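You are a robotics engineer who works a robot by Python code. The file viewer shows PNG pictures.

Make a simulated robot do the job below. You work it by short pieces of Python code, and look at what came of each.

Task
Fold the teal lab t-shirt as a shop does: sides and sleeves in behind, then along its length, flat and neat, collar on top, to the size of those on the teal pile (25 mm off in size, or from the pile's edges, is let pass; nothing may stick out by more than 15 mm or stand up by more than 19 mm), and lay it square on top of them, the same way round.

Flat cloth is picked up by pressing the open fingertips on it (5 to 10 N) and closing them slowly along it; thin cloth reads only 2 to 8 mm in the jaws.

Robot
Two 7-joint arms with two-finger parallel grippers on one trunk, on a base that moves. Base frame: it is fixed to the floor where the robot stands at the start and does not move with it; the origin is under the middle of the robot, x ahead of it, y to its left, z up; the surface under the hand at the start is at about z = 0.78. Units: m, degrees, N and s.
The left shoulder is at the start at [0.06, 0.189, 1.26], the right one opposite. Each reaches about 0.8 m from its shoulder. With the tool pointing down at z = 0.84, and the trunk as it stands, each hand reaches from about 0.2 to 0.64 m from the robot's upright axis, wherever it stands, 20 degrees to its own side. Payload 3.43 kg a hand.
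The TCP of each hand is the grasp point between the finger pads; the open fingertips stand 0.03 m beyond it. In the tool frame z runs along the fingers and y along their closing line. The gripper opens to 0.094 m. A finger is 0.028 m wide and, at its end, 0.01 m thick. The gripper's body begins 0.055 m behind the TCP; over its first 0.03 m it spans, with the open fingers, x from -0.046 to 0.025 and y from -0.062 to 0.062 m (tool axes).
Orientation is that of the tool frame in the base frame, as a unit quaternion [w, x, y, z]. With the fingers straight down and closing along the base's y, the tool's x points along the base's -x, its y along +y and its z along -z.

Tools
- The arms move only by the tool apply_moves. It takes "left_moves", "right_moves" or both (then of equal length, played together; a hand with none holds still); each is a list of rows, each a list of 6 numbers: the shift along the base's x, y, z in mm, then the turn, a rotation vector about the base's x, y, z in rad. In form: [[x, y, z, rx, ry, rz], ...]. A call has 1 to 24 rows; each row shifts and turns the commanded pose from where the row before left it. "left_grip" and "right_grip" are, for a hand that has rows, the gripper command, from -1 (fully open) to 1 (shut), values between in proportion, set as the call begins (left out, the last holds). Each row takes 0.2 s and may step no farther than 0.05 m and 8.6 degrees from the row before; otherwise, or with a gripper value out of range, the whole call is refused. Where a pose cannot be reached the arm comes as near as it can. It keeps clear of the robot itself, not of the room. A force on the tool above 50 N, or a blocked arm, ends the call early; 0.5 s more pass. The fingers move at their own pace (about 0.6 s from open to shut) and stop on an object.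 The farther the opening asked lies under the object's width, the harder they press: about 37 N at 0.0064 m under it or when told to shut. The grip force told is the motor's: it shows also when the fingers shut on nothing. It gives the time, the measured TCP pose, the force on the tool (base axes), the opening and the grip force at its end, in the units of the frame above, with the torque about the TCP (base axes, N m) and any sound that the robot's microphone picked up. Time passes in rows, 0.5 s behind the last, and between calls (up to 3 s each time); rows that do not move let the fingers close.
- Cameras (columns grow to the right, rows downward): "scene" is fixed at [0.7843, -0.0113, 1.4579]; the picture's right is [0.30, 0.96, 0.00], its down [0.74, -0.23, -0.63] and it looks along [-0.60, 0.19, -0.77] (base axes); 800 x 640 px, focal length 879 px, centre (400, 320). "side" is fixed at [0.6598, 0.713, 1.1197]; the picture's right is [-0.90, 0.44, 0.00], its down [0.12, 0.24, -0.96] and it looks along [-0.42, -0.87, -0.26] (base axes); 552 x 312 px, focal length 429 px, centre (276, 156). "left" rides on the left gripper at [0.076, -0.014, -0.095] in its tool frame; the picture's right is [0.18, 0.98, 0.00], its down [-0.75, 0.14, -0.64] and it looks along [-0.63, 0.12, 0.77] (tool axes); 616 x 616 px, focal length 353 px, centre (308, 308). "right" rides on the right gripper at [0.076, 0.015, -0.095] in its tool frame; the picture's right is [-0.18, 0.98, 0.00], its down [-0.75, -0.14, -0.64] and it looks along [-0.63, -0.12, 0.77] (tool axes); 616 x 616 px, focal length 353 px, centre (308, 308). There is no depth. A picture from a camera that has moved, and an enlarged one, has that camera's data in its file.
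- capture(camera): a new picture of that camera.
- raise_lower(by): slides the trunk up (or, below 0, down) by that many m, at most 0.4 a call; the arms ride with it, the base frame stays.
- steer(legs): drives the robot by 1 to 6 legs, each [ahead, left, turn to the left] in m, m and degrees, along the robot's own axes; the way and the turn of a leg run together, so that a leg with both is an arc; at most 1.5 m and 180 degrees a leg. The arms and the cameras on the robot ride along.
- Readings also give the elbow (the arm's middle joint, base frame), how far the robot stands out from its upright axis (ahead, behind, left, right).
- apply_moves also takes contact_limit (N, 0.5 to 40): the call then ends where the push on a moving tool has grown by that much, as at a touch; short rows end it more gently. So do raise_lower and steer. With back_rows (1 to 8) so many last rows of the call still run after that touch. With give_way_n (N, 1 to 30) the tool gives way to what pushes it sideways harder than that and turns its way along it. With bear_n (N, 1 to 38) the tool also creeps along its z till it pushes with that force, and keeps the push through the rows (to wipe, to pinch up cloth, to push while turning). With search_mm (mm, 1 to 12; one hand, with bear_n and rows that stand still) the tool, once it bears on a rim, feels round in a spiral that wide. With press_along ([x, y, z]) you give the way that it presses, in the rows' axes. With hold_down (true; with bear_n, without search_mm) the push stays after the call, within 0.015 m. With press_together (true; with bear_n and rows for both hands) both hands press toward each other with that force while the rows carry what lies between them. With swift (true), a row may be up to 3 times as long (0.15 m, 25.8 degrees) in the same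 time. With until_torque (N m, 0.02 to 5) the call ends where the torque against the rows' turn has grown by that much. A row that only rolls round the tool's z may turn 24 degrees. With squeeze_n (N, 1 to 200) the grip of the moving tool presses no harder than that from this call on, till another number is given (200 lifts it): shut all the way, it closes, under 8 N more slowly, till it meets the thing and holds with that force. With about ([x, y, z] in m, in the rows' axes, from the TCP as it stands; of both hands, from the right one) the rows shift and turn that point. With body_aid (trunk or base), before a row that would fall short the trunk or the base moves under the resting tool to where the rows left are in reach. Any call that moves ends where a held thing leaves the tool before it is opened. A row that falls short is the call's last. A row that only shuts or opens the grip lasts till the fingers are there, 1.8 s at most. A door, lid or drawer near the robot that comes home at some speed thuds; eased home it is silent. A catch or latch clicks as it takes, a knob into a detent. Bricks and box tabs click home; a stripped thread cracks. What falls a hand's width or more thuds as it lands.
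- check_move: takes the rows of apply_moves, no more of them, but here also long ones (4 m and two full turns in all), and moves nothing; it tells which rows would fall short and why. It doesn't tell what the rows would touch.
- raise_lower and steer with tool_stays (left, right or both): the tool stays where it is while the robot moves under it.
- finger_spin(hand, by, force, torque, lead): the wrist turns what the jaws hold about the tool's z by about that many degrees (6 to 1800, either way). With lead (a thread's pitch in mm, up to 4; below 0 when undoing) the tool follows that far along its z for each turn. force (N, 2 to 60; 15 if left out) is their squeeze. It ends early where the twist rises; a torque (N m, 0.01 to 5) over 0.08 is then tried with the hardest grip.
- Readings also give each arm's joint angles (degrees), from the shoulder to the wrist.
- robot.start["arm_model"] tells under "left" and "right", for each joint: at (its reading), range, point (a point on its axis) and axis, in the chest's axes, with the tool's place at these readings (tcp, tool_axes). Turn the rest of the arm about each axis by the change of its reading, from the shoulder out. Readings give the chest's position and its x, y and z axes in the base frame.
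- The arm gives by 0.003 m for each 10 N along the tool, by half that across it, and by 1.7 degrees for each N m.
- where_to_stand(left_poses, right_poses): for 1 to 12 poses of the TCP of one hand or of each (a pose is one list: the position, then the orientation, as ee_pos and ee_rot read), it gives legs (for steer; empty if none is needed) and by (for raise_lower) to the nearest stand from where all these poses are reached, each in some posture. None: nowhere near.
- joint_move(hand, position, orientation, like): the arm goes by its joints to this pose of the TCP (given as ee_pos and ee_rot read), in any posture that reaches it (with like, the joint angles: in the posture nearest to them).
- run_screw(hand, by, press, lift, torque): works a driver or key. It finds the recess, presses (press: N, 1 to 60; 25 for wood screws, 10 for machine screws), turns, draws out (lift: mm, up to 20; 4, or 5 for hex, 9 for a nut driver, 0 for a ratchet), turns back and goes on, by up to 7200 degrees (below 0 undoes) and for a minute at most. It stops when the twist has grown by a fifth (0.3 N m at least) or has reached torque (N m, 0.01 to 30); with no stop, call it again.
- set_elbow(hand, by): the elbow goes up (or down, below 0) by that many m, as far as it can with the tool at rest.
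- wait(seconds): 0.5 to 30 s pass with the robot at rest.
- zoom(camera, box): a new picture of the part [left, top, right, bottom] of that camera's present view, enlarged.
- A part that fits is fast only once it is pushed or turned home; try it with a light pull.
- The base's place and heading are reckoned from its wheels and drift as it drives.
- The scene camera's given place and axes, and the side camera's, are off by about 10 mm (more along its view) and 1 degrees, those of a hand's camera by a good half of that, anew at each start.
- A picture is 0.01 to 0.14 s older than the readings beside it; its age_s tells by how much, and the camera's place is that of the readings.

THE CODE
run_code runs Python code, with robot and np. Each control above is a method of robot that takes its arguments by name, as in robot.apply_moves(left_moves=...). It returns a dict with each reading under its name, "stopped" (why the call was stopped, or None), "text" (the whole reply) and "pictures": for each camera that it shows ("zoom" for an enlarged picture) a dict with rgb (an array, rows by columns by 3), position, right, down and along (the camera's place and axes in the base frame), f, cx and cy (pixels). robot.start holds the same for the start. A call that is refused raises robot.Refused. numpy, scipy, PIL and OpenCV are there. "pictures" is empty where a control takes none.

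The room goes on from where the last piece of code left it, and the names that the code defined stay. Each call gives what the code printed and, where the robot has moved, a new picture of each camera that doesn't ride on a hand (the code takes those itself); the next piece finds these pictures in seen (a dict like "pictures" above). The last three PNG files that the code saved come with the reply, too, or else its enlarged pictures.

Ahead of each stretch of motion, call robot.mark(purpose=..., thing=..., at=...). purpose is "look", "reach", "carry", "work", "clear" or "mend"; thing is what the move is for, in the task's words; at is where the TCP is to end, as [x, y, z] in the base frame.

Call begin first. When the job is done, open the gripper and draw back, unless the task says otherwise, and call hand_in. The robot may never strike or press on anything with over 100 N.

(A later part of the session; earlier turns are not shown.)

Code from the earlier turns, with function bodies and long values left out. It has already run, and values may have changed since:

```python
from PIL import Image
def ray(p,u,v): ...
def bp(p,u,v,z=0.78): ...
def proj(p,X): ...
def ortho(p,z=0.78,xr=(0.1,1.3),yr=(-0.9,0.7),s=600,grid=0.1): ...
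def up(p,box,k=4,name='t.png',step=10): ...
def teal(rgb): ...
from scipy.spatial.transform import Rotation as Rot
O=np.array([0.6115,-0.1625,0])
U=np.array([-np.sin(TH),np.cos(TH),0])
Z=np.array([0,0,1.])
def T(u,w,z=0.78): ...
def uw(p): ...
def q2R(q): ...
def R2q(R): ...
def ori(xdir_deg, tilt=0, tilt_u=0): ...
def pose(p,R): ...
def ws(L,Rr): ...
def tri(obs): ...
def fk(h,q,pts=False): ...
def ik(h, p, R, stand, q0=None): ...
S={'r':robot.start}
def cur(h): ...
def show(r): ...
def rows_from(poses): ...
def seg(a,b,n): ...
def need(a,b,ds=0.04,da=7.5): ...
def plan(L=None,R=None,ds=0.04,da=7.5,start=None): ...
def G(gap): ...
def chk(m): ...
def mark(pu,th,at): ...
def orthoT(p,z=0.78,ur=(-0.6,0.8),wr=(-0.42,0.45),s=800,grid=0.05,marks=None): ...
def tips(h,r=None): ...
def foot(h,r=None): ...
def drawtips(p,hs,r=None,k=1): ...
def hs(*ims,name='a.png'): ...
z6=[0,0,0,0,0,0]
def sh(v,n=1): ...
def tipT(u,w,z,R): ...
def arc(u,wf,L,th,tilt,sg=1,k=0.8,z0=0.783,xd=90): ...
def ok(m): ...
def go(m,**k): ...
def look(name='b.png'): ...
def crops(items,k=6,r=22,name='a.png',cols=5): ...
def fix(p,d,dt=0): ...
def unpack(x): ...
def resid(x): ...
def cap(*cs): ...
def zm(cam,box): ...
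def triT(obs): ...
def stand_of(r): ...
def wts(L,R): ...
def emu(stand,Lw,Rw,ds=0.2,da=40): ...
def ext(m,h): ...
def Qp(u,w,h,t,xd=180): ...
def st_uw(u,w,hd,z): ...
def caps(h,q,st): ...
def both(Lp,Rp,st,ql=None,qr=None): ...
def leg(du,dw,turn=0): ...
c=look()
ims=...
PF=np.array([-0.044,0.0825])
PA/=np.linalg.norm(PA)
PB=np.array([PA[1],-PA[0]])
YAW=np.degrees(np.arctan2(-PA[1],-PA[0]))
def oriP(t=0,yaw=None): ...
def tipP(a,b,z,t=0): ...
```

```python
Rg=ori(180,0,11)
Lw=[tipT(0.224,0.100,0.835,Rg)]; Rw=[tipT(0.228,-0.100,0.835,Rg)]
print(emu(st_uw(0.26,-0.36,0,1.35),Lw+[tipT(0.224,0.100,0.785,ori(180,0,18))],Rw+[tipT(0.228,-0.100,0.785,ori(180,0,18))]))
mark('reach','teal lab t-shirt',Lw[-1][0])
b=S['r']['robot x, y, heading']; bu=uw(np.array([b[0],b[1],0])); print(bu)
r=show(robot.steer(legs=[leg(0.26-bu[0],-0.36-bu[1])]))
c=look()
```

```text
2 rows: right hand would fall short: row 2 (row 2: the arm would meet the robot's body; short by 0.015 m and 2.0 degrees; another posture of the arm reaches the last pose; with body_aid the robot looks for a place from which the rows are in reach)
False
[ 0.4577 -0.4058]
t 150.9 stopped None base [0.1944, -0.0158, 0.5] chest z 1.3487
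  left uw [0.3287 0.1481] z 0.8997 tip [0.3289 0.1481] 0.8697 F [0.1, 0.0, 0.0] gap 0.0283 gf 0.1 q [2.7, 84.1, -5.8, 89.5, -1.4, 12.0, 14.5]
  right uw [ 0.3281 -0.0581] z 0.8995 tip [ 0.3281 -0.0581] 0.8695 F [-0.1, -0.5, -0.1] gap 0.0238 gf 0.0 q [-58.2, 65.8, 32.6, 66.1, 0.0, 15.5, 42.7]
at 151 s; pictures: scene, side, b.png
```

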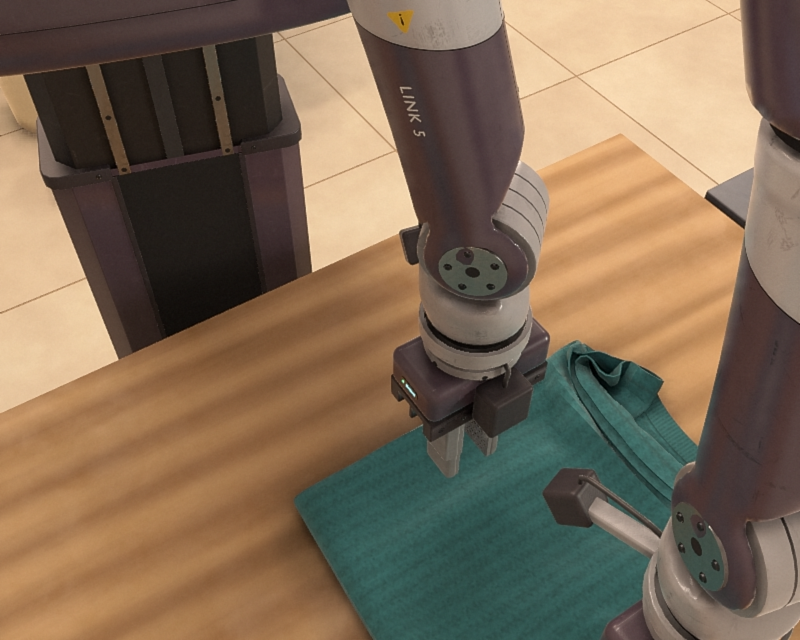

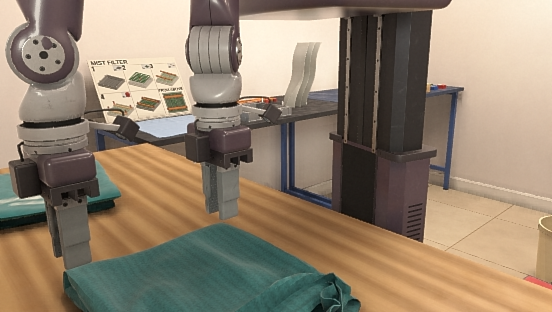

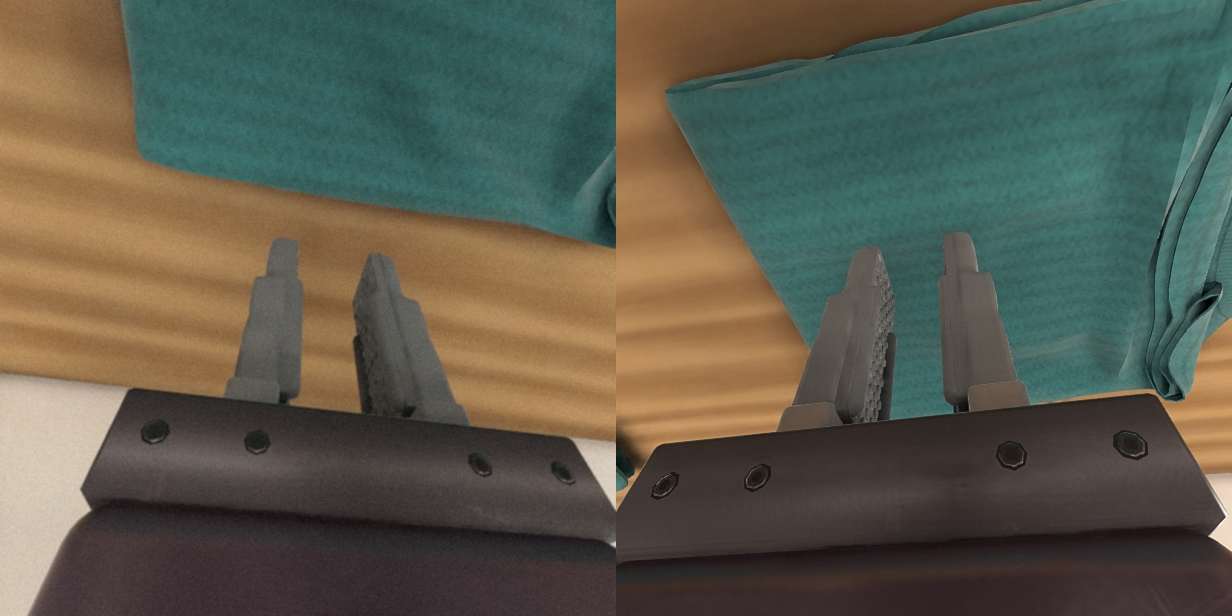

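```python
ims=[orthoT(c[k],z=0.788,ur=(0.17,0.37),wr=(-0.17,0.17),s=2000,grid=0.02) for k in ('left','right','scene')]
hs(*ims,name='a.png')
for tl in (0,8,11,14,18):
    Rg=ori(180,0,tl); print(tl)
    ok(plan([tipT(0.224,0.100,0.835,Rg),tipT(0.224,0.100,0.780,Rg),tipT(0.238,0.100,0.780,Rg)],[tipT(0.228,-0.100,0.835,Rg),tipT(0.228,-0.100,0.780,Rg),tipT(0.242,-0.100,0.780,Rg)]))
print(tri([(c['right'],52,92),(c['scene'],296,498)]), uw(tri([(c['right'],52,92),(c['scene'],296,498)])[0]))
```

```text
0
7 rows: every row is in reach
8
7 rows: right hand would fall short: row 6 (row 6: the arm would meet the robot's body; short by 0.015 m and 0.0 degrees; another posture of the arm reaches the last pose; with body_aid the robot looks for a place from which the rows are in reach)
11
7 rows: right hand would fall short: row 6 (row 6: the arm would meet the robot's body; short by 0.017 m and 0.0 degrees; another posture of the arm reaches the last pose; with body_aid the robot looks for a place from which the rows are in reach)
14
7 rows: right hand would fall short: row 6 (row 6: the arm would meet the robot's body; short by 0.014 m and 0.0 degrees; another posture of the arm reaches the last pose; with body_aid the robot looks for a place from which the rows are in reach)
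18
7 rows: every row is in reach
(array([0.4234, 0.0133, 0.7998]), [0.0018, 0.0018]) [ 0.2204 -0.1331]
at 151 s; pictures: scene, side, a.png
```

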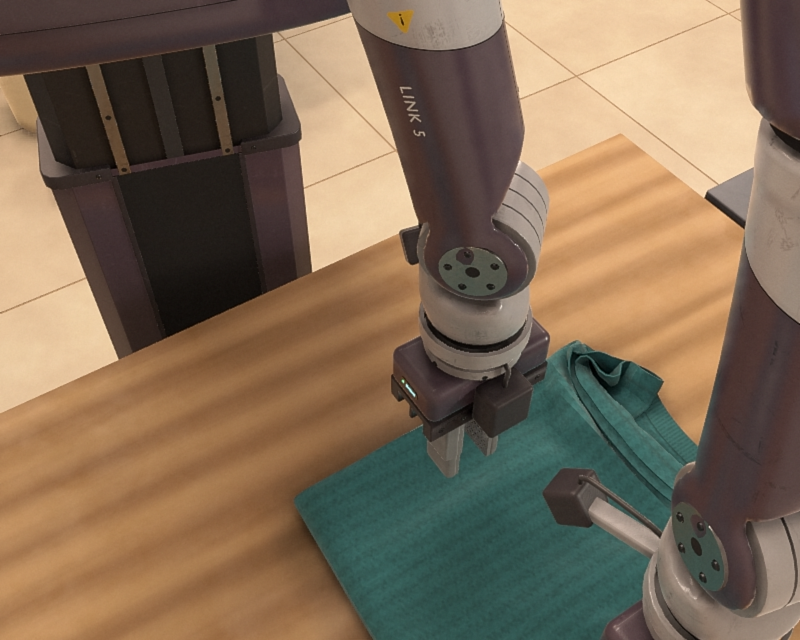

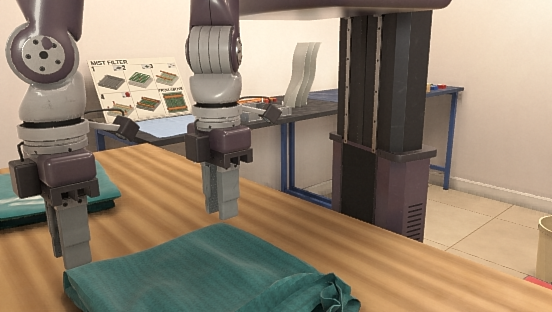

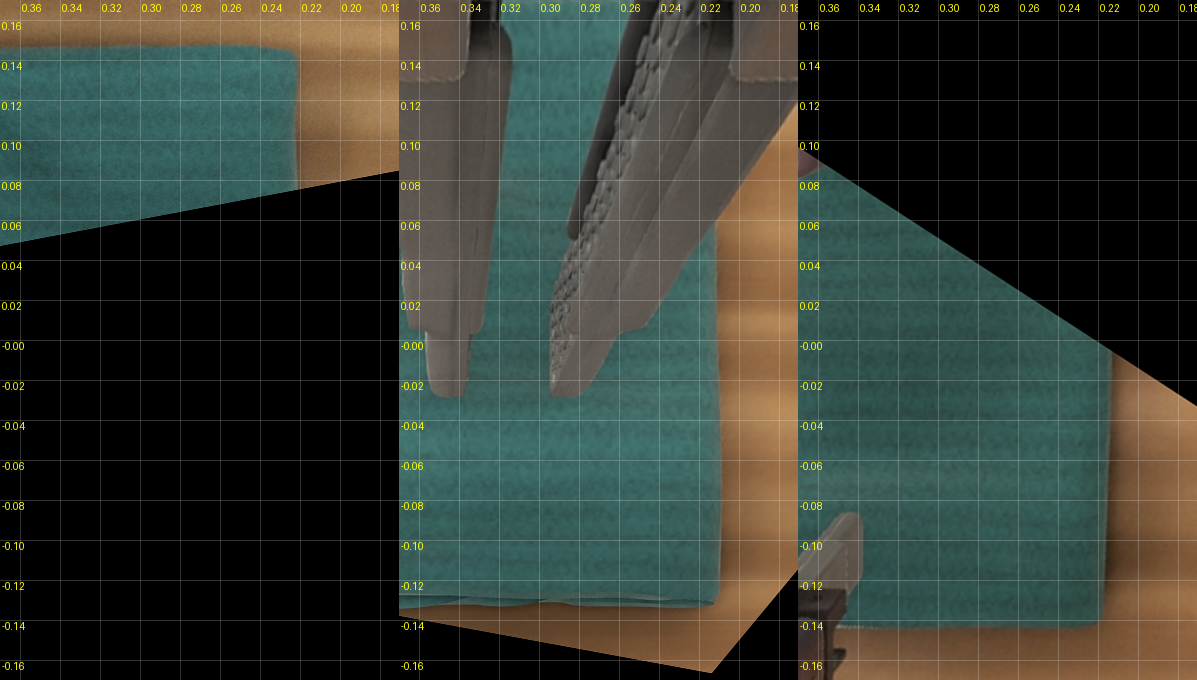

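```python
def pth(u,w,tls,zs=(0.835,0.800,0.780,0.780),us=(0,0,0,0.014)):
    return [tipT(u+du,w,z,ori(180,0,t)) for t,z,du in zip(tls,zs,us)]
for tls in [(18,18,11,11),(18,14,11,14),(18,14,13,16),(22,16,11,16),(16,16,13,16),(15,15,15,15),(12,12,12,18)]:
    for ds in (0.04,0.015):
        print(tls,ds,end=' '); ok(plan(pth(0.228,0.10,tls),pth(0.226,-0.095,tls),ds=ds))
```

```text
(18, 18, 11, 11) 0.04 7 rows: every row is in reach
(18, 18, 11, 11) 0.015 15 rows: every row is in reach
(18, 14, 11, 14) 0.04 7 rows: right hand would fall short: row 7 (row 7: the arm would meet the robot's body; short by 0.008 m and 2.0 degrees; another posture of the arm reaches the last pose; with body_aid the robot looks for a place from which the rows are in reach)
(18, 14, 11, 14) 0.015 15 rows: right hand would fall short: row 15 (row 15: the arm would meet the robot's body; short by 0.009 m and 2.0 degrees; another posture of the arm reaches the last pose; with body_aid the robot looks for a place from which the rows are in reach)
(18, 14, 13, 16) 0.04 7 rows: right hand would fall short: row 7 (row 7: the arm would meet the robot's body; short by 0.011 m and 3.0 degrees; another posture of the arm reaches the last pose; with body_aid the robot looks for a place from which the rows are in reach)
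(18, 14, 13, 16) 0.015 15 rows: right hand would fall short: row 15 (row 15: the arm would meet the robot's body; short by 0.011 m and 3.0 degrees; another posture of the arm reaches the last pose; with body_aid the robot looks for a place from which the rows are in reach)
(22, 16, 11, 16) 0.04 7 rows: every row is in reach
(22, 16, 11, 16) 0.015 15 rows: every row is in reach
(16, 16, 13, 16) 0.04 7 rows: right hand would fall short: row 7 (row 7: the arm would meet the robot's body; short by 0.013 m and 3.0 degrees; another posture of the arm reaches the last pose; with body_aid the robot looks for a place from which the rows are in reach)
(16, 16, 13, 16) 0.015 15 rows: right hand would fall short: row 15 (row 15: the arm would meet the robot's body; short by 0.011 m and 3.0 degrees; another posture of the arm reaches the last pose; with body_aid the robot looks for a place from which the rows are in reach)
(15, 15, 15, 15) 0.04 7 rows: right hand would fall short: row 6 (row 6: the arm would meet the robot's body; short by 0.014 m and 0.0 degrees; another posture of the arm reaches the last pose; with body_aid the robot looks for a place from which the rows are in reach)
(15, 15, 15, 15) 0.015 15 rows: right hand would fall short: row 14 (row 14: the arm would meet the robot's body; short by 0.01 m and 0.0 degrees; another posture of the arm reaches the last pose; with body_aid the robot looks for a place from which the rows are in reach)
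(12, 12, 12, 18) 0.04 7 rows: right hand would fall short: row 6 (row 6: the arm would meet the robot's body; short by 0.015 m and 0.0 degrees; another posture of the arm reaches the last pose; with body_aid the robot looks for a place from which the rows are in reach)
(12, 12, 12, 18) 0.015 15 rows: right hand would fall short: row 14 (row 14: the arm would meet the robot's body; short by 0.009 m and 0.0 degrees; another posture of the arm reaches the last pose; with body_aid the robot looks for a place from which the rows are in reach)
at 151 s; pictures: scene, side
```

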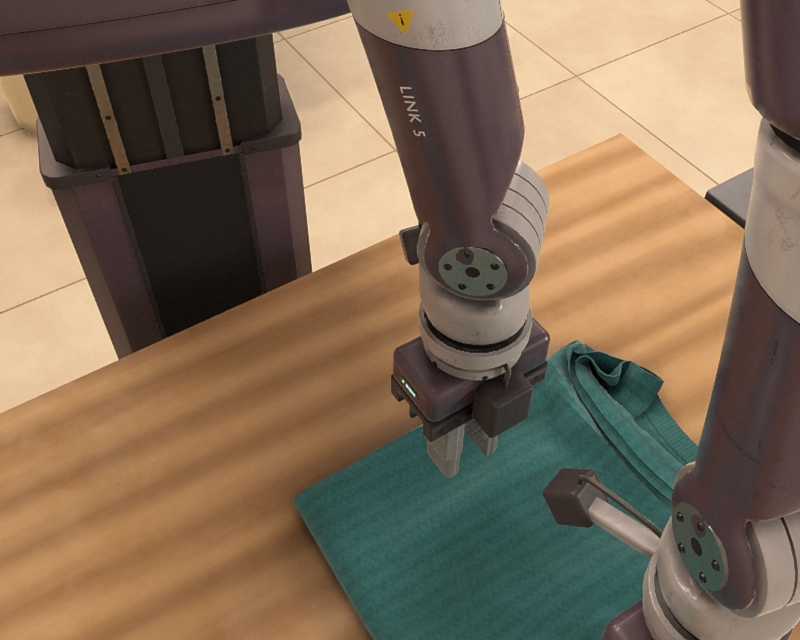

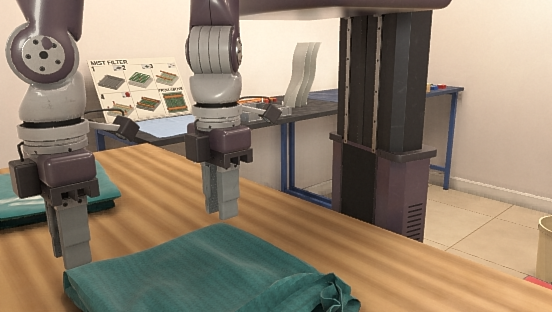

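```python
b=S['r']['robot x, y, heading']
for zc in (1.31,1.29,1.26):
  for tls in [(11,11,11,11),(11,11,11,16),(18,14,11,14),(15,15,15,15)]:
    print(zc,tls,end=' '); emu((b[0],b[1],b[2],zc),pth(0.228,0.10,tls),pth(0.226,-0.095,tls),ds=0.03,da=7.5)
```

```text
1.31 (11, 11, 11, 11) 8 rows: every row is in reach
1.31 (11, 11, 11, 16) 8 rows: every row is in reach
1.31 (18, 14, 11, 14) 9 rows: every row is in reach
1.31 (15, 15, 15, 15) 8 rows: every row is in reach
1.29 (11, 11, 11, 11) 8 rows: every row is in reach
1.29 (11, 11, 11, 16) 8 rows: every row is in reach
1.29 (18, 14, 11, 14) 9 rows: every row is in reach
1.29 (15, 15, 15, 15) 9 rows: every row is in reach
1.26 (11, 11, 11, 11) 9 rows: every row is in reach
1.26 (11, 11, 11, 16) 9 rows: every row is in reach
1.26 (18, 14, 11, 14) 9 rows: every row is in reach
1.26 (15, 15, 15, 15) 9 rows: every row is in reach
at 151 s; pictures: scene, side
```

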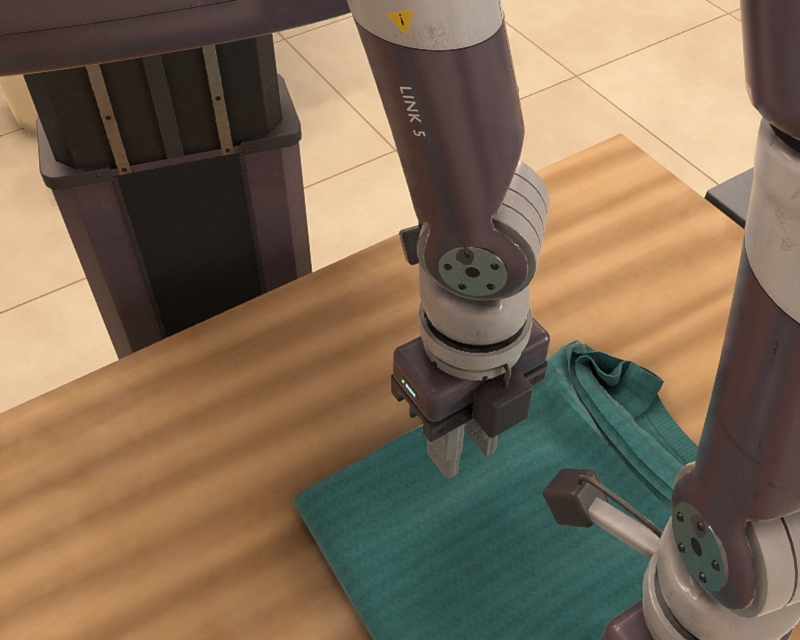

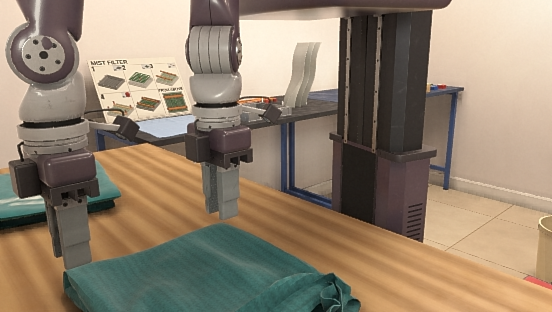

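```python
Rg=ori(180,0,11)
Lw=[tipT(0.228,0.100,0.872,Rg)]; Rw=[tipT(0.226,-0.095,0.872,Rg)]
mark('reach','teal lab t-shirt',tipT(0.228,0.100,0.785,Rg)[0])
r=go(plan(Lw,Rw,ds=0.035),left_grip=G(0.04),right_grip=G(0.04))
r=show(robot.raise_lower(by=-0.052))
c=look()
ims=[orthoT(c[k],z=0.79,ur=(0.17,0.31),wr=wr,s=4000,grid=0.01,marks=foot(k)) for k,wr in (('left',(0.04,0.17)),('right',(-0.16,-0.03)))]
hs(*ims,name='a.png')
```

```text
4 rows: every row is in reach
t 152.3 stopped None base [0.1944, -0.0157, 0.5] chest z 1.3488
  left uw [0.2231 0.0998] z 0.9013 tip [0.2287 0.0999] 0.8718 F [0.0, 0.3, 0.3] gap 0.0403 gf 0.2 q [-18.2, 84.7, -4.4, 84.5, -24.0, 22.8, 56.6]
  right uw [ 0.2214 -0.0942] z 0.9015 tip [ 0.2271 -0.0942] 0.8721 F [0.2, -0.3, 1.1] gap 0.0399 gf 0.1 q [-41.4, 33.4, 93.3, 40.1, 50.0, 12.9, -23.2]
t 153.5 stopped None base [0.1944, -0.0158, 0.5] chest z 1.301
  left uw [0.2228 0.0989] z 0.8504 tip [0.2284 0.0989] 0.8209 F [0.2, 0.0, -0.1] gap 0.0403 gf 0.1 q [-18.2, 83.8, -1.3, 82.3, -23.8, 22.9, 56.4]
  right uw [ 0.2213 -0.0964] z 0.8503 tip [ 0.227  -0.0965] 0.8208 F [0.4, -0.6, 0.8] gap 0.0399 gf 0.1 q [-41.6, 34.5, 92.8, 39.9, 50.8, 12.6, -23.9]
at 154 s; pictures: scene, side, b.png, a.png
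```

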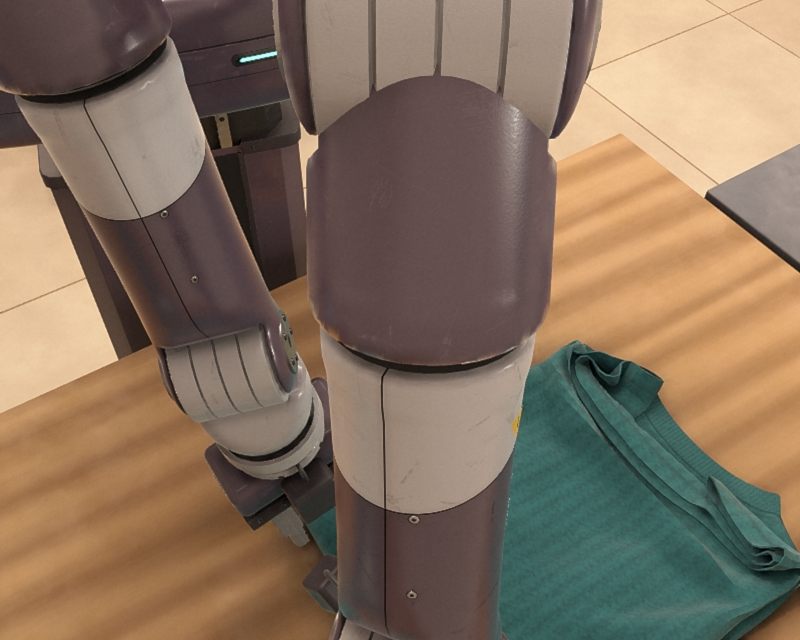

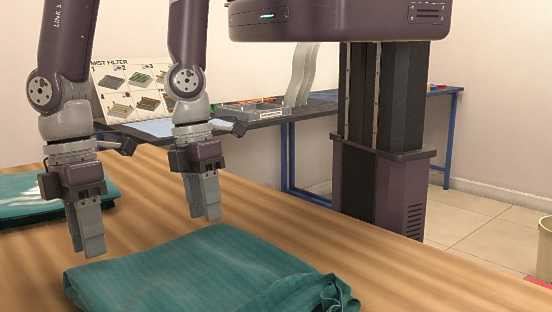

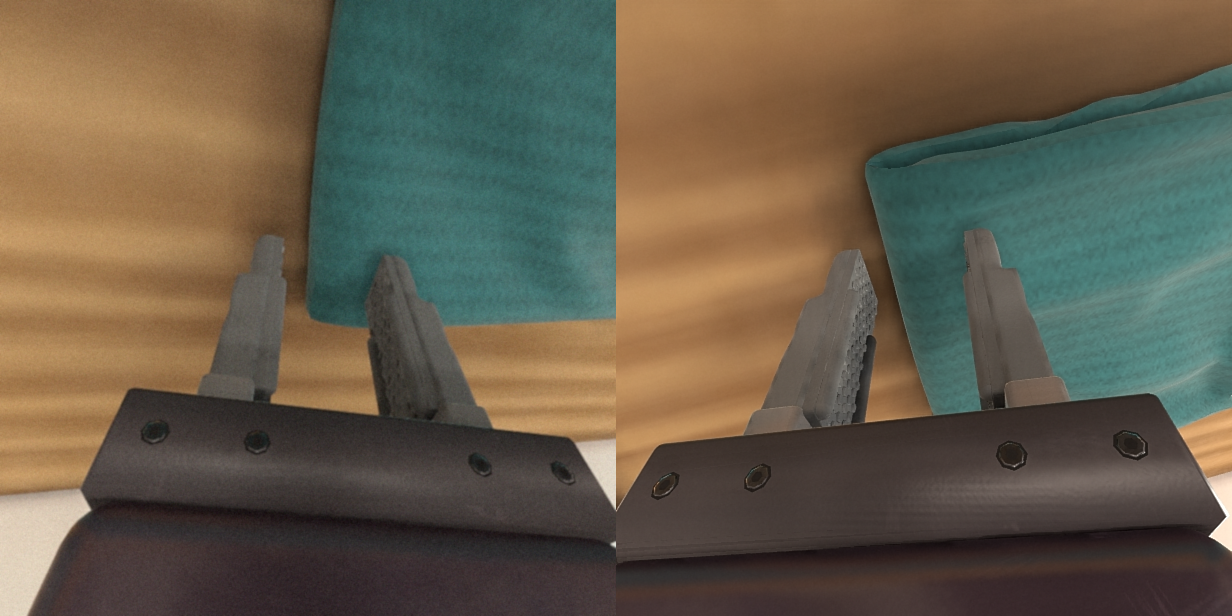

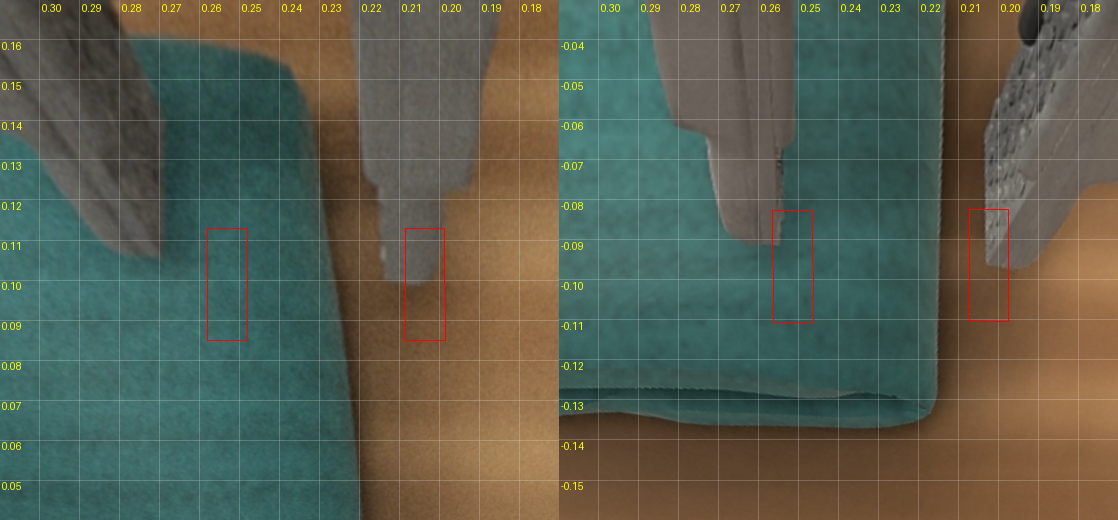

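```python
Lw=[tipT(0.234,0.100,0.805,Rg),tipT(0.234,0.100,0.781,Rg)]; Rw=[tipT(0.2255,-0.096,0.805,Rg),tipT(0.2255,-0.096,0.781,Rg)]
r=go(plan(Lw,Rw,ds=0.008),contact_limit=4)
c=look()
```

```text
7 rows: every row is in reach
t 155.9 stopped stopped in row 7 (right hand): the force on the tool changed by as much as was asked; the commanded pose now lies on the row's line, as far along as the tool got base [0.1944, -0.0157, 0.5] chest z 1.2965
  left uw [0.2286 0.1003] z 0.8141 tip [0.2345 0.1004] 0.7847 F [-0.3, -0.2, 0.9] gap 0.0403 gf 0.3 q [-17.6, 88.8, 0.2, 75.9, -25.0, 23.1, 57.0]
  right uw [ 0.2188 -0.0954] z 0.8149 tip [ 0.2248 -0.0954] 0.7855 F [0.2, -0.7, 2.8] gap 0.0399 gf 0.1 q [-40.8, 44.7, 87.9, 37.2, 63.3, 11.4, -36.8]
at 156 s; pictures: scene, side, b.png
```

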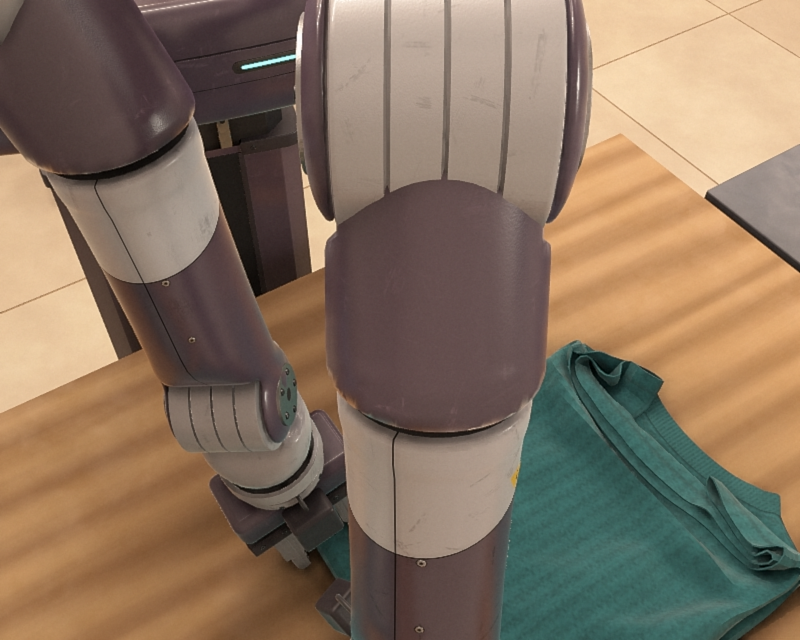

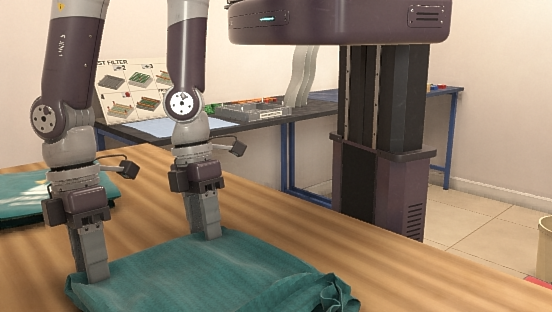

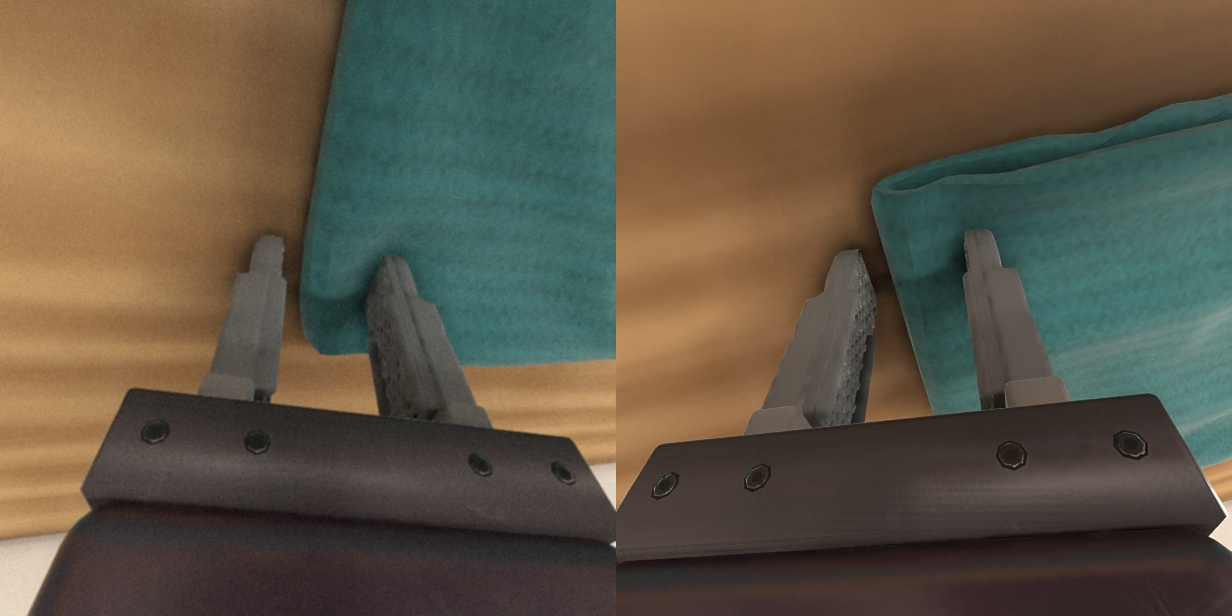

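```python
r=show(robot.apply_moves(left_moves=[z6]*3,right_moves=[z6]*3,bear_n=6))
def inner_pt(h):
    p,R=cur(h); M=R.as_matrix(); y=M[:,1]*np.sign(M[:,1]@U); g=S['r'][h+'_finger_gap']
    return p+0.03*M[:,2]+y*g/2
def closed_pose(P0,g,R):
    M=R.as_matrix(); y=M[:,1]*np.sign(M[:,1]@U); return (P0-y*g/2-0.03*M[:,2],R)
IP={h:inner_pt(h) for h in ('left','right')}; print({h:(uw(p),p[2]) for h,p in IP.items()})
def cstep(g,t,dz=0,**k):
    R=ori(180,0,t); tg={h:closed_pose(IP[h]+dz*Z,g,R) for h in IP}
    m=plan([tg['left']],[tg['right']],ds=0.02)
    return go(m,left_grip=G(g),right_grip=G(g),**k)
```

```text
t 156.6 stopped None base [0.1944, -0.0158, 0.5] chest z 1.2967
  left uw [0.2284 0.1004] z 0.8125 tip [0.2343 0.1005] 0.7831 F [-0.4, -0.4, 2.8] gap 0.0403 gf 0.1 q [-17.6, 89.3, 0.1, 75.3, -24.8, 23.3, 56.8]
  right uw [ 0.2192 -0.0954] z 0.8146 tip [ 0.2251 -0.0953] 0.7852 F [0.8, -1.9, 5.0] gap 0.0399 gf 0.2 q [-40.9, 45.0, 87.6, 37.2, 63.2, 11.3, -36.7]
{'left': (array([0.254 , 0.1004]), np.float64(0.7870412384564051)), 'right': (array([ 0.2446, -0.0952]), np.float64(0.7891049468946895))}
at 157 s; pictures: scene, side
```

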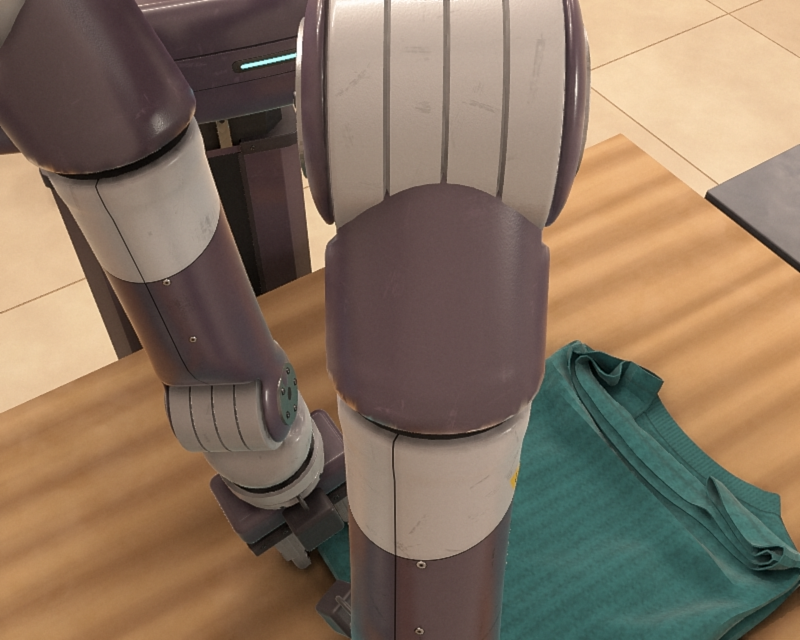

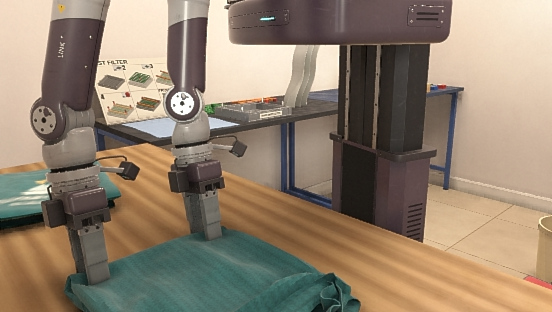

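```python
IP['left']=IP['left']-0.001*Z
r=cstep(0.029,13.5)
zl=zm('left',[220,190,460,400]); zr=zm('right',[180,140,420,350])
hs(Image.fromarray(zl['rgb']),Image.fromarray(zr['rgb']),name='b.png')
```

```text
1 rows: every row is in reach
t 157.4 stopped None base [0.1944, -0.0158, 0.5] chest z 1.2966
  left uw [0.2322 0.1008] z 0.8122 tip [0.2391 0.1008] 0.783 F [-0.4, -1.6, 4.5] gap 0.0294 gf 0.6 q [-17.9, 90.0, -0.2, 74.0, -26.1, 26.0, 57.5]
  right uw [ 0.2234 -0.0953] z 0.8146 tip [ 0.2302 -0.0953] 0.7854 F [0.8, -0.9, 3.1] gap 0.029 gf 0.5 q [-40.5, 44.6, 90.2, 33.8, 64.5, 13.2, -38.7]
at 158 s; pictures: scene, side, b.png
```

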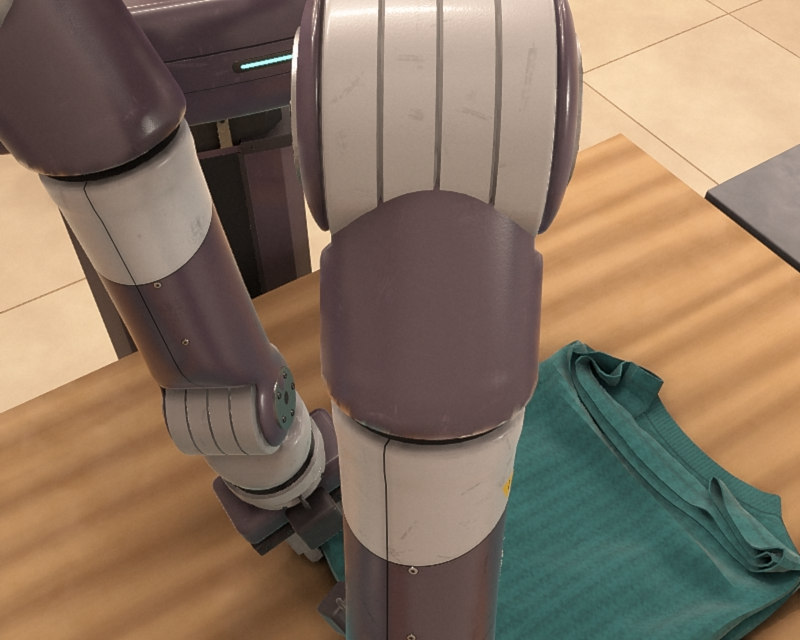

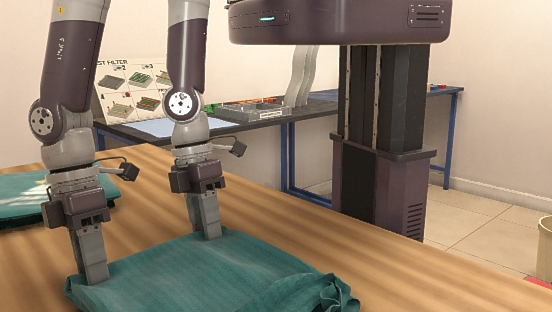

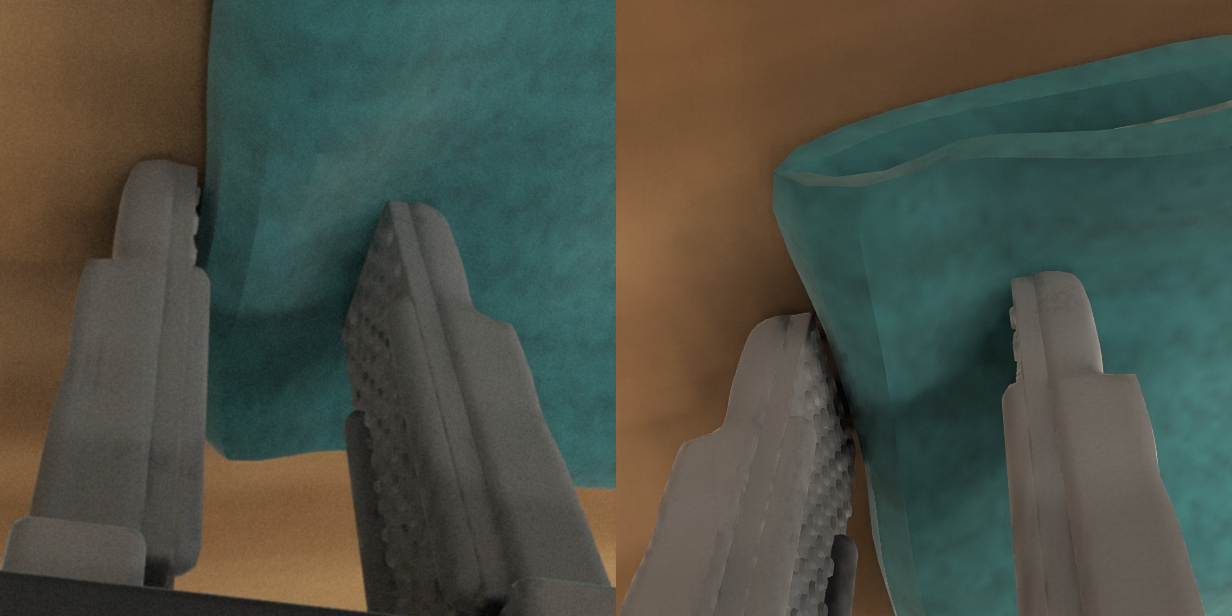

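```python
IP['right']=IP['right']-0.0005*Z
r=cstep(0.019,16)
zl=zm('left',[220,190,460,400]); zr=zm('right',[180,140,420,350])
hs(Image.fromarray(zl['rgb']),Image.fromarray(zr['rgb']),name='b.png')
z2=zm('side',[50,200,250,312]); Image.fromarray(z2['rgb']).save('a.png')
```

```text
1 rows: every row is in reach
t 158.3 stopped None base [0.1944, -0.0157, 0.5] chest z 1.2953
  left uw [0.2364 0.1006] z 0.8124 tip [0.2446 0.1005] 0.7836 F [-0.3, -1.6, 6.5] gap 0.0185 gf 3.0 q [-18.4, 90.5, -0.4, 73.1, -28.0, 28.9, 60.4]
  right uw [ 0.227 -0.095] z 0.8149 tip [ 0.2355 -0.0949] 0.7861 F [0.7, -1.4, 4.8] gap 0.0185 gf 1.4 q [-39.2, 44.3, 92.6, 31.0, 71.0, 15.6, -45.5]
at 158 s; pictures: scene, side, b.png, a.png
```

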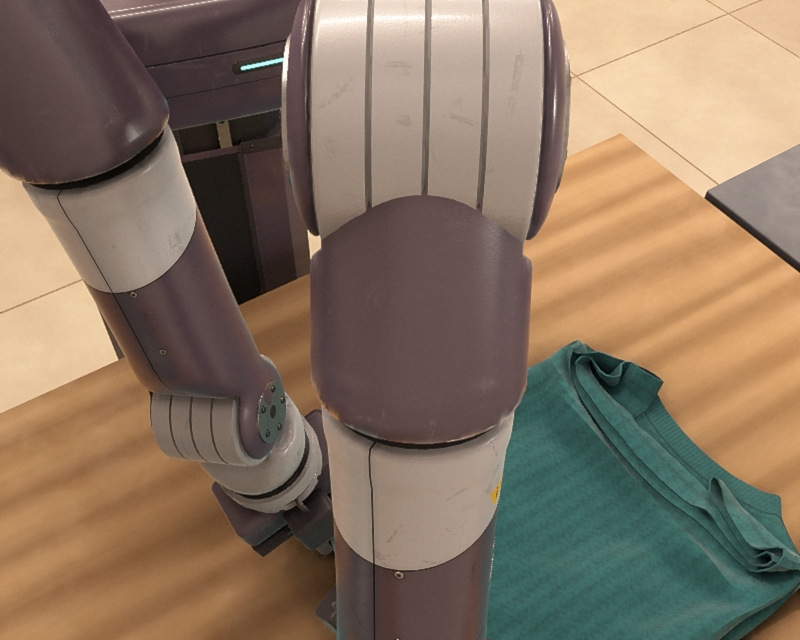

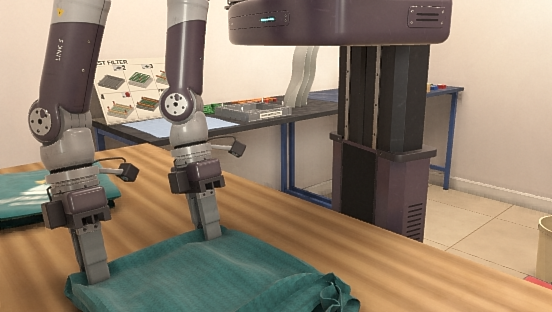

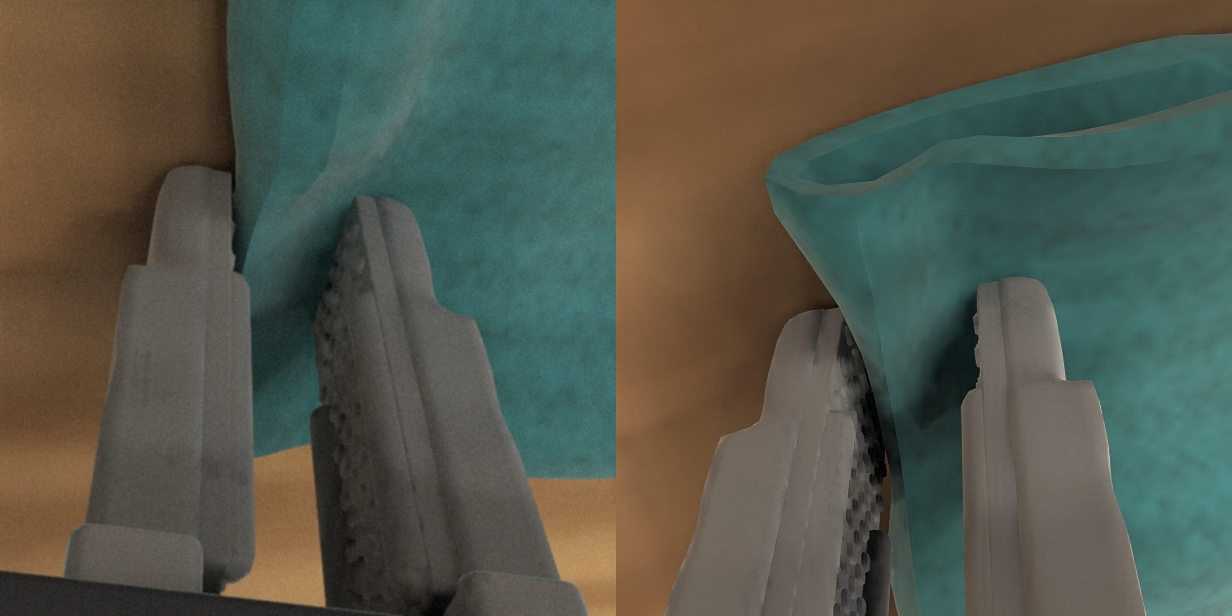

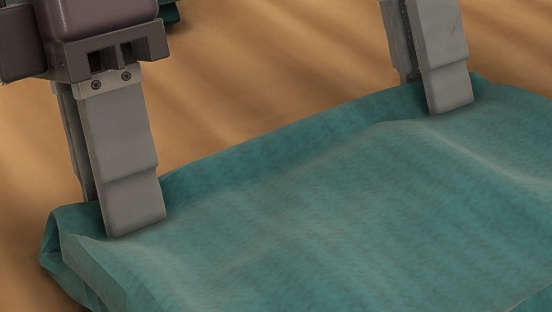

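```python
R=ori(180,0,17); tg={h:closed_pose(IP[h]+0.0005*Z,0.011,R) for h in IP}
m=plan([tg['left']],[tg['right']],ds=0.002)
m={k:v+[z6]*2 for k,v in m.items()}
r=go(m,left_grip=1,right_grip=1,squeeze_n=35)
zl=zm('left',[220,190,460,400]); zr=zm('right',[180,140,420,350])
hs(Image.fromarray(zl['rgb']),Image.fromarray(zr['rgb']),name='b.png')
z2=zm('side',[50,200,250,312]); Image.fromarray(z2['rgb']).save('a.png')
```

```text
4 rows: every row is in reach
t 159.4 stopped None base [0.1944, -0.0158, 0.5] chest z 1.2965
  left uw [0.2401 0.1002] z 0.8139 tip [0.2489 0.1002] 0.7852 F [-0.2, -1.7, 5.6] gap 0.008 gf 24.1 q [-18.5, 90.4, -0.2, 73.2, -29.7, 29.5, 61.5]
  right uw [ 0.2305 -0.0949] z 0.8176 tip [ 0.2392 -0.0949] 0.7889 F [1.9, -2.7, 9.5] gap 0.008 gf 30.5 q [-39.4, 44.3, 91.4, 32.7, 73.8, 16.0, -48.5]
at 159 s; pictures: scene, side, b.png, a.png
```

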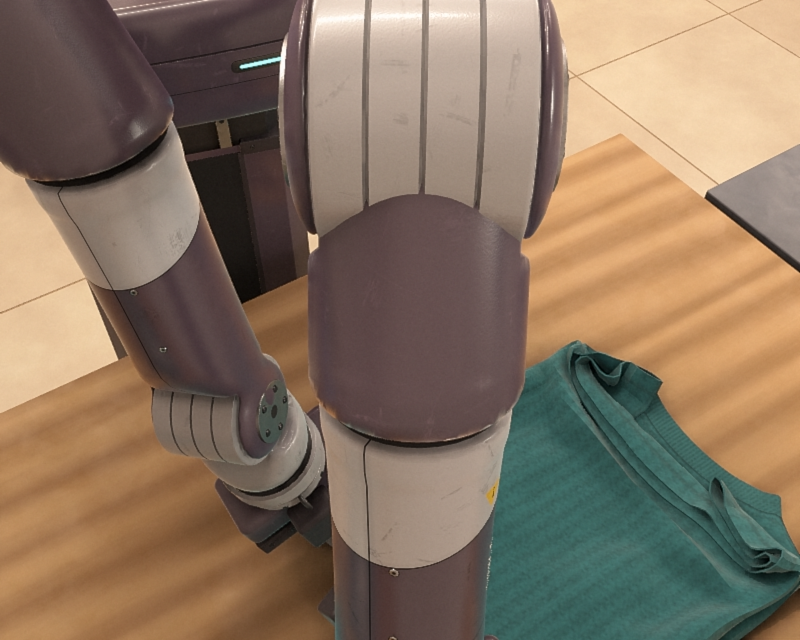

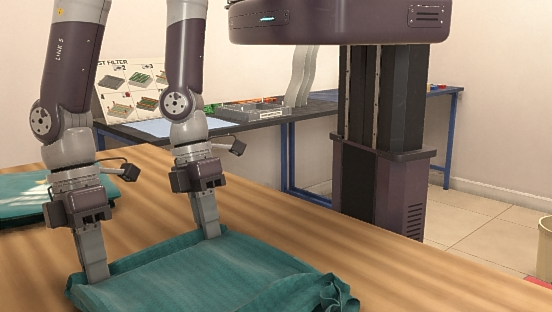

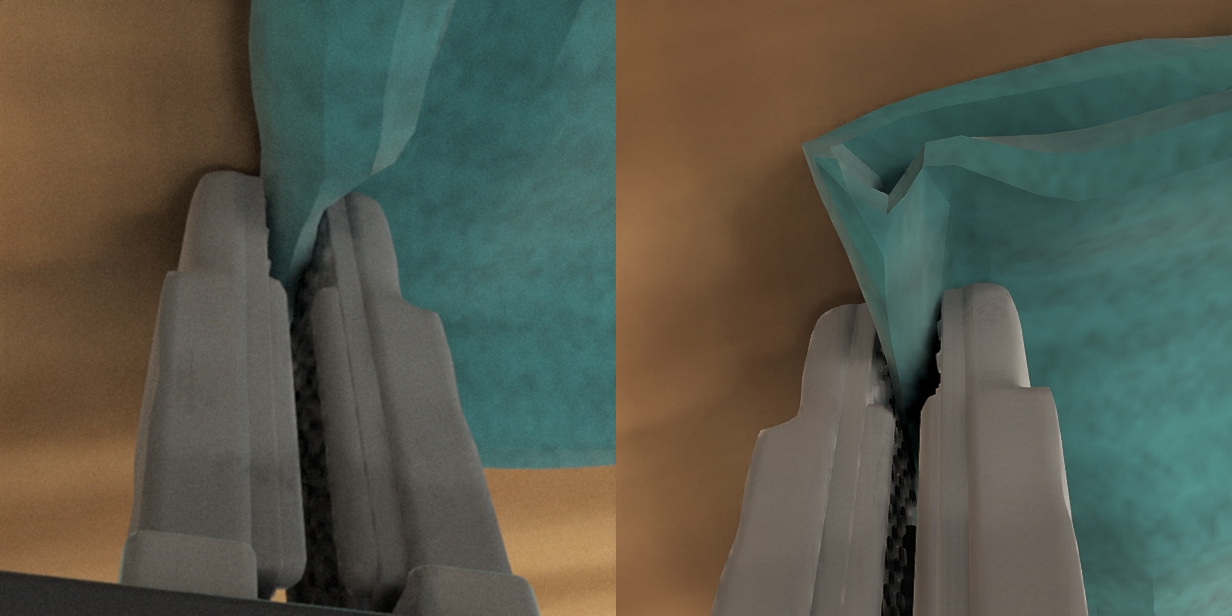

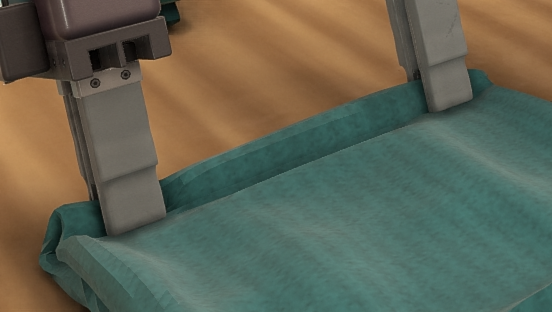

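```python
mark('carry','teal lab t-shirt',tipT(0.24,0.07,1.18,ori(180))[0])
r=show(robot.raise_lower(by=0.06))
c=look()
z2=zm('side',[40,150,380,312]); Image.fromarray(z2['rgb']).save('a.png')
```

```text
t 160.7 stopped None base [0.1944, -0.0157, 0.5] chest z 1.3536
  left uw [0.2414 0.1004] z 0.8709 tip [0.2501 0.1004] 0.8422 F [-0.9, 0.2, 0.0] gap 0.0077 gf 22.3 q [-18.4, 89.9, 0.7, 73.0, -29.7, 29.3, 61.4]
  right uw [ 0.2307 -0.0952] z 0.8748 tip [ 0.2394 -0.0952] 0.8461 F [0.9, -0.6, 0.5] gap 0.007 gf 25.7 q [-39.6, 44.2, 91.3, 33.2, 74.4, 15.8, -48.9]
at 161 s; pictures: scene, side, b.png, a.png
```

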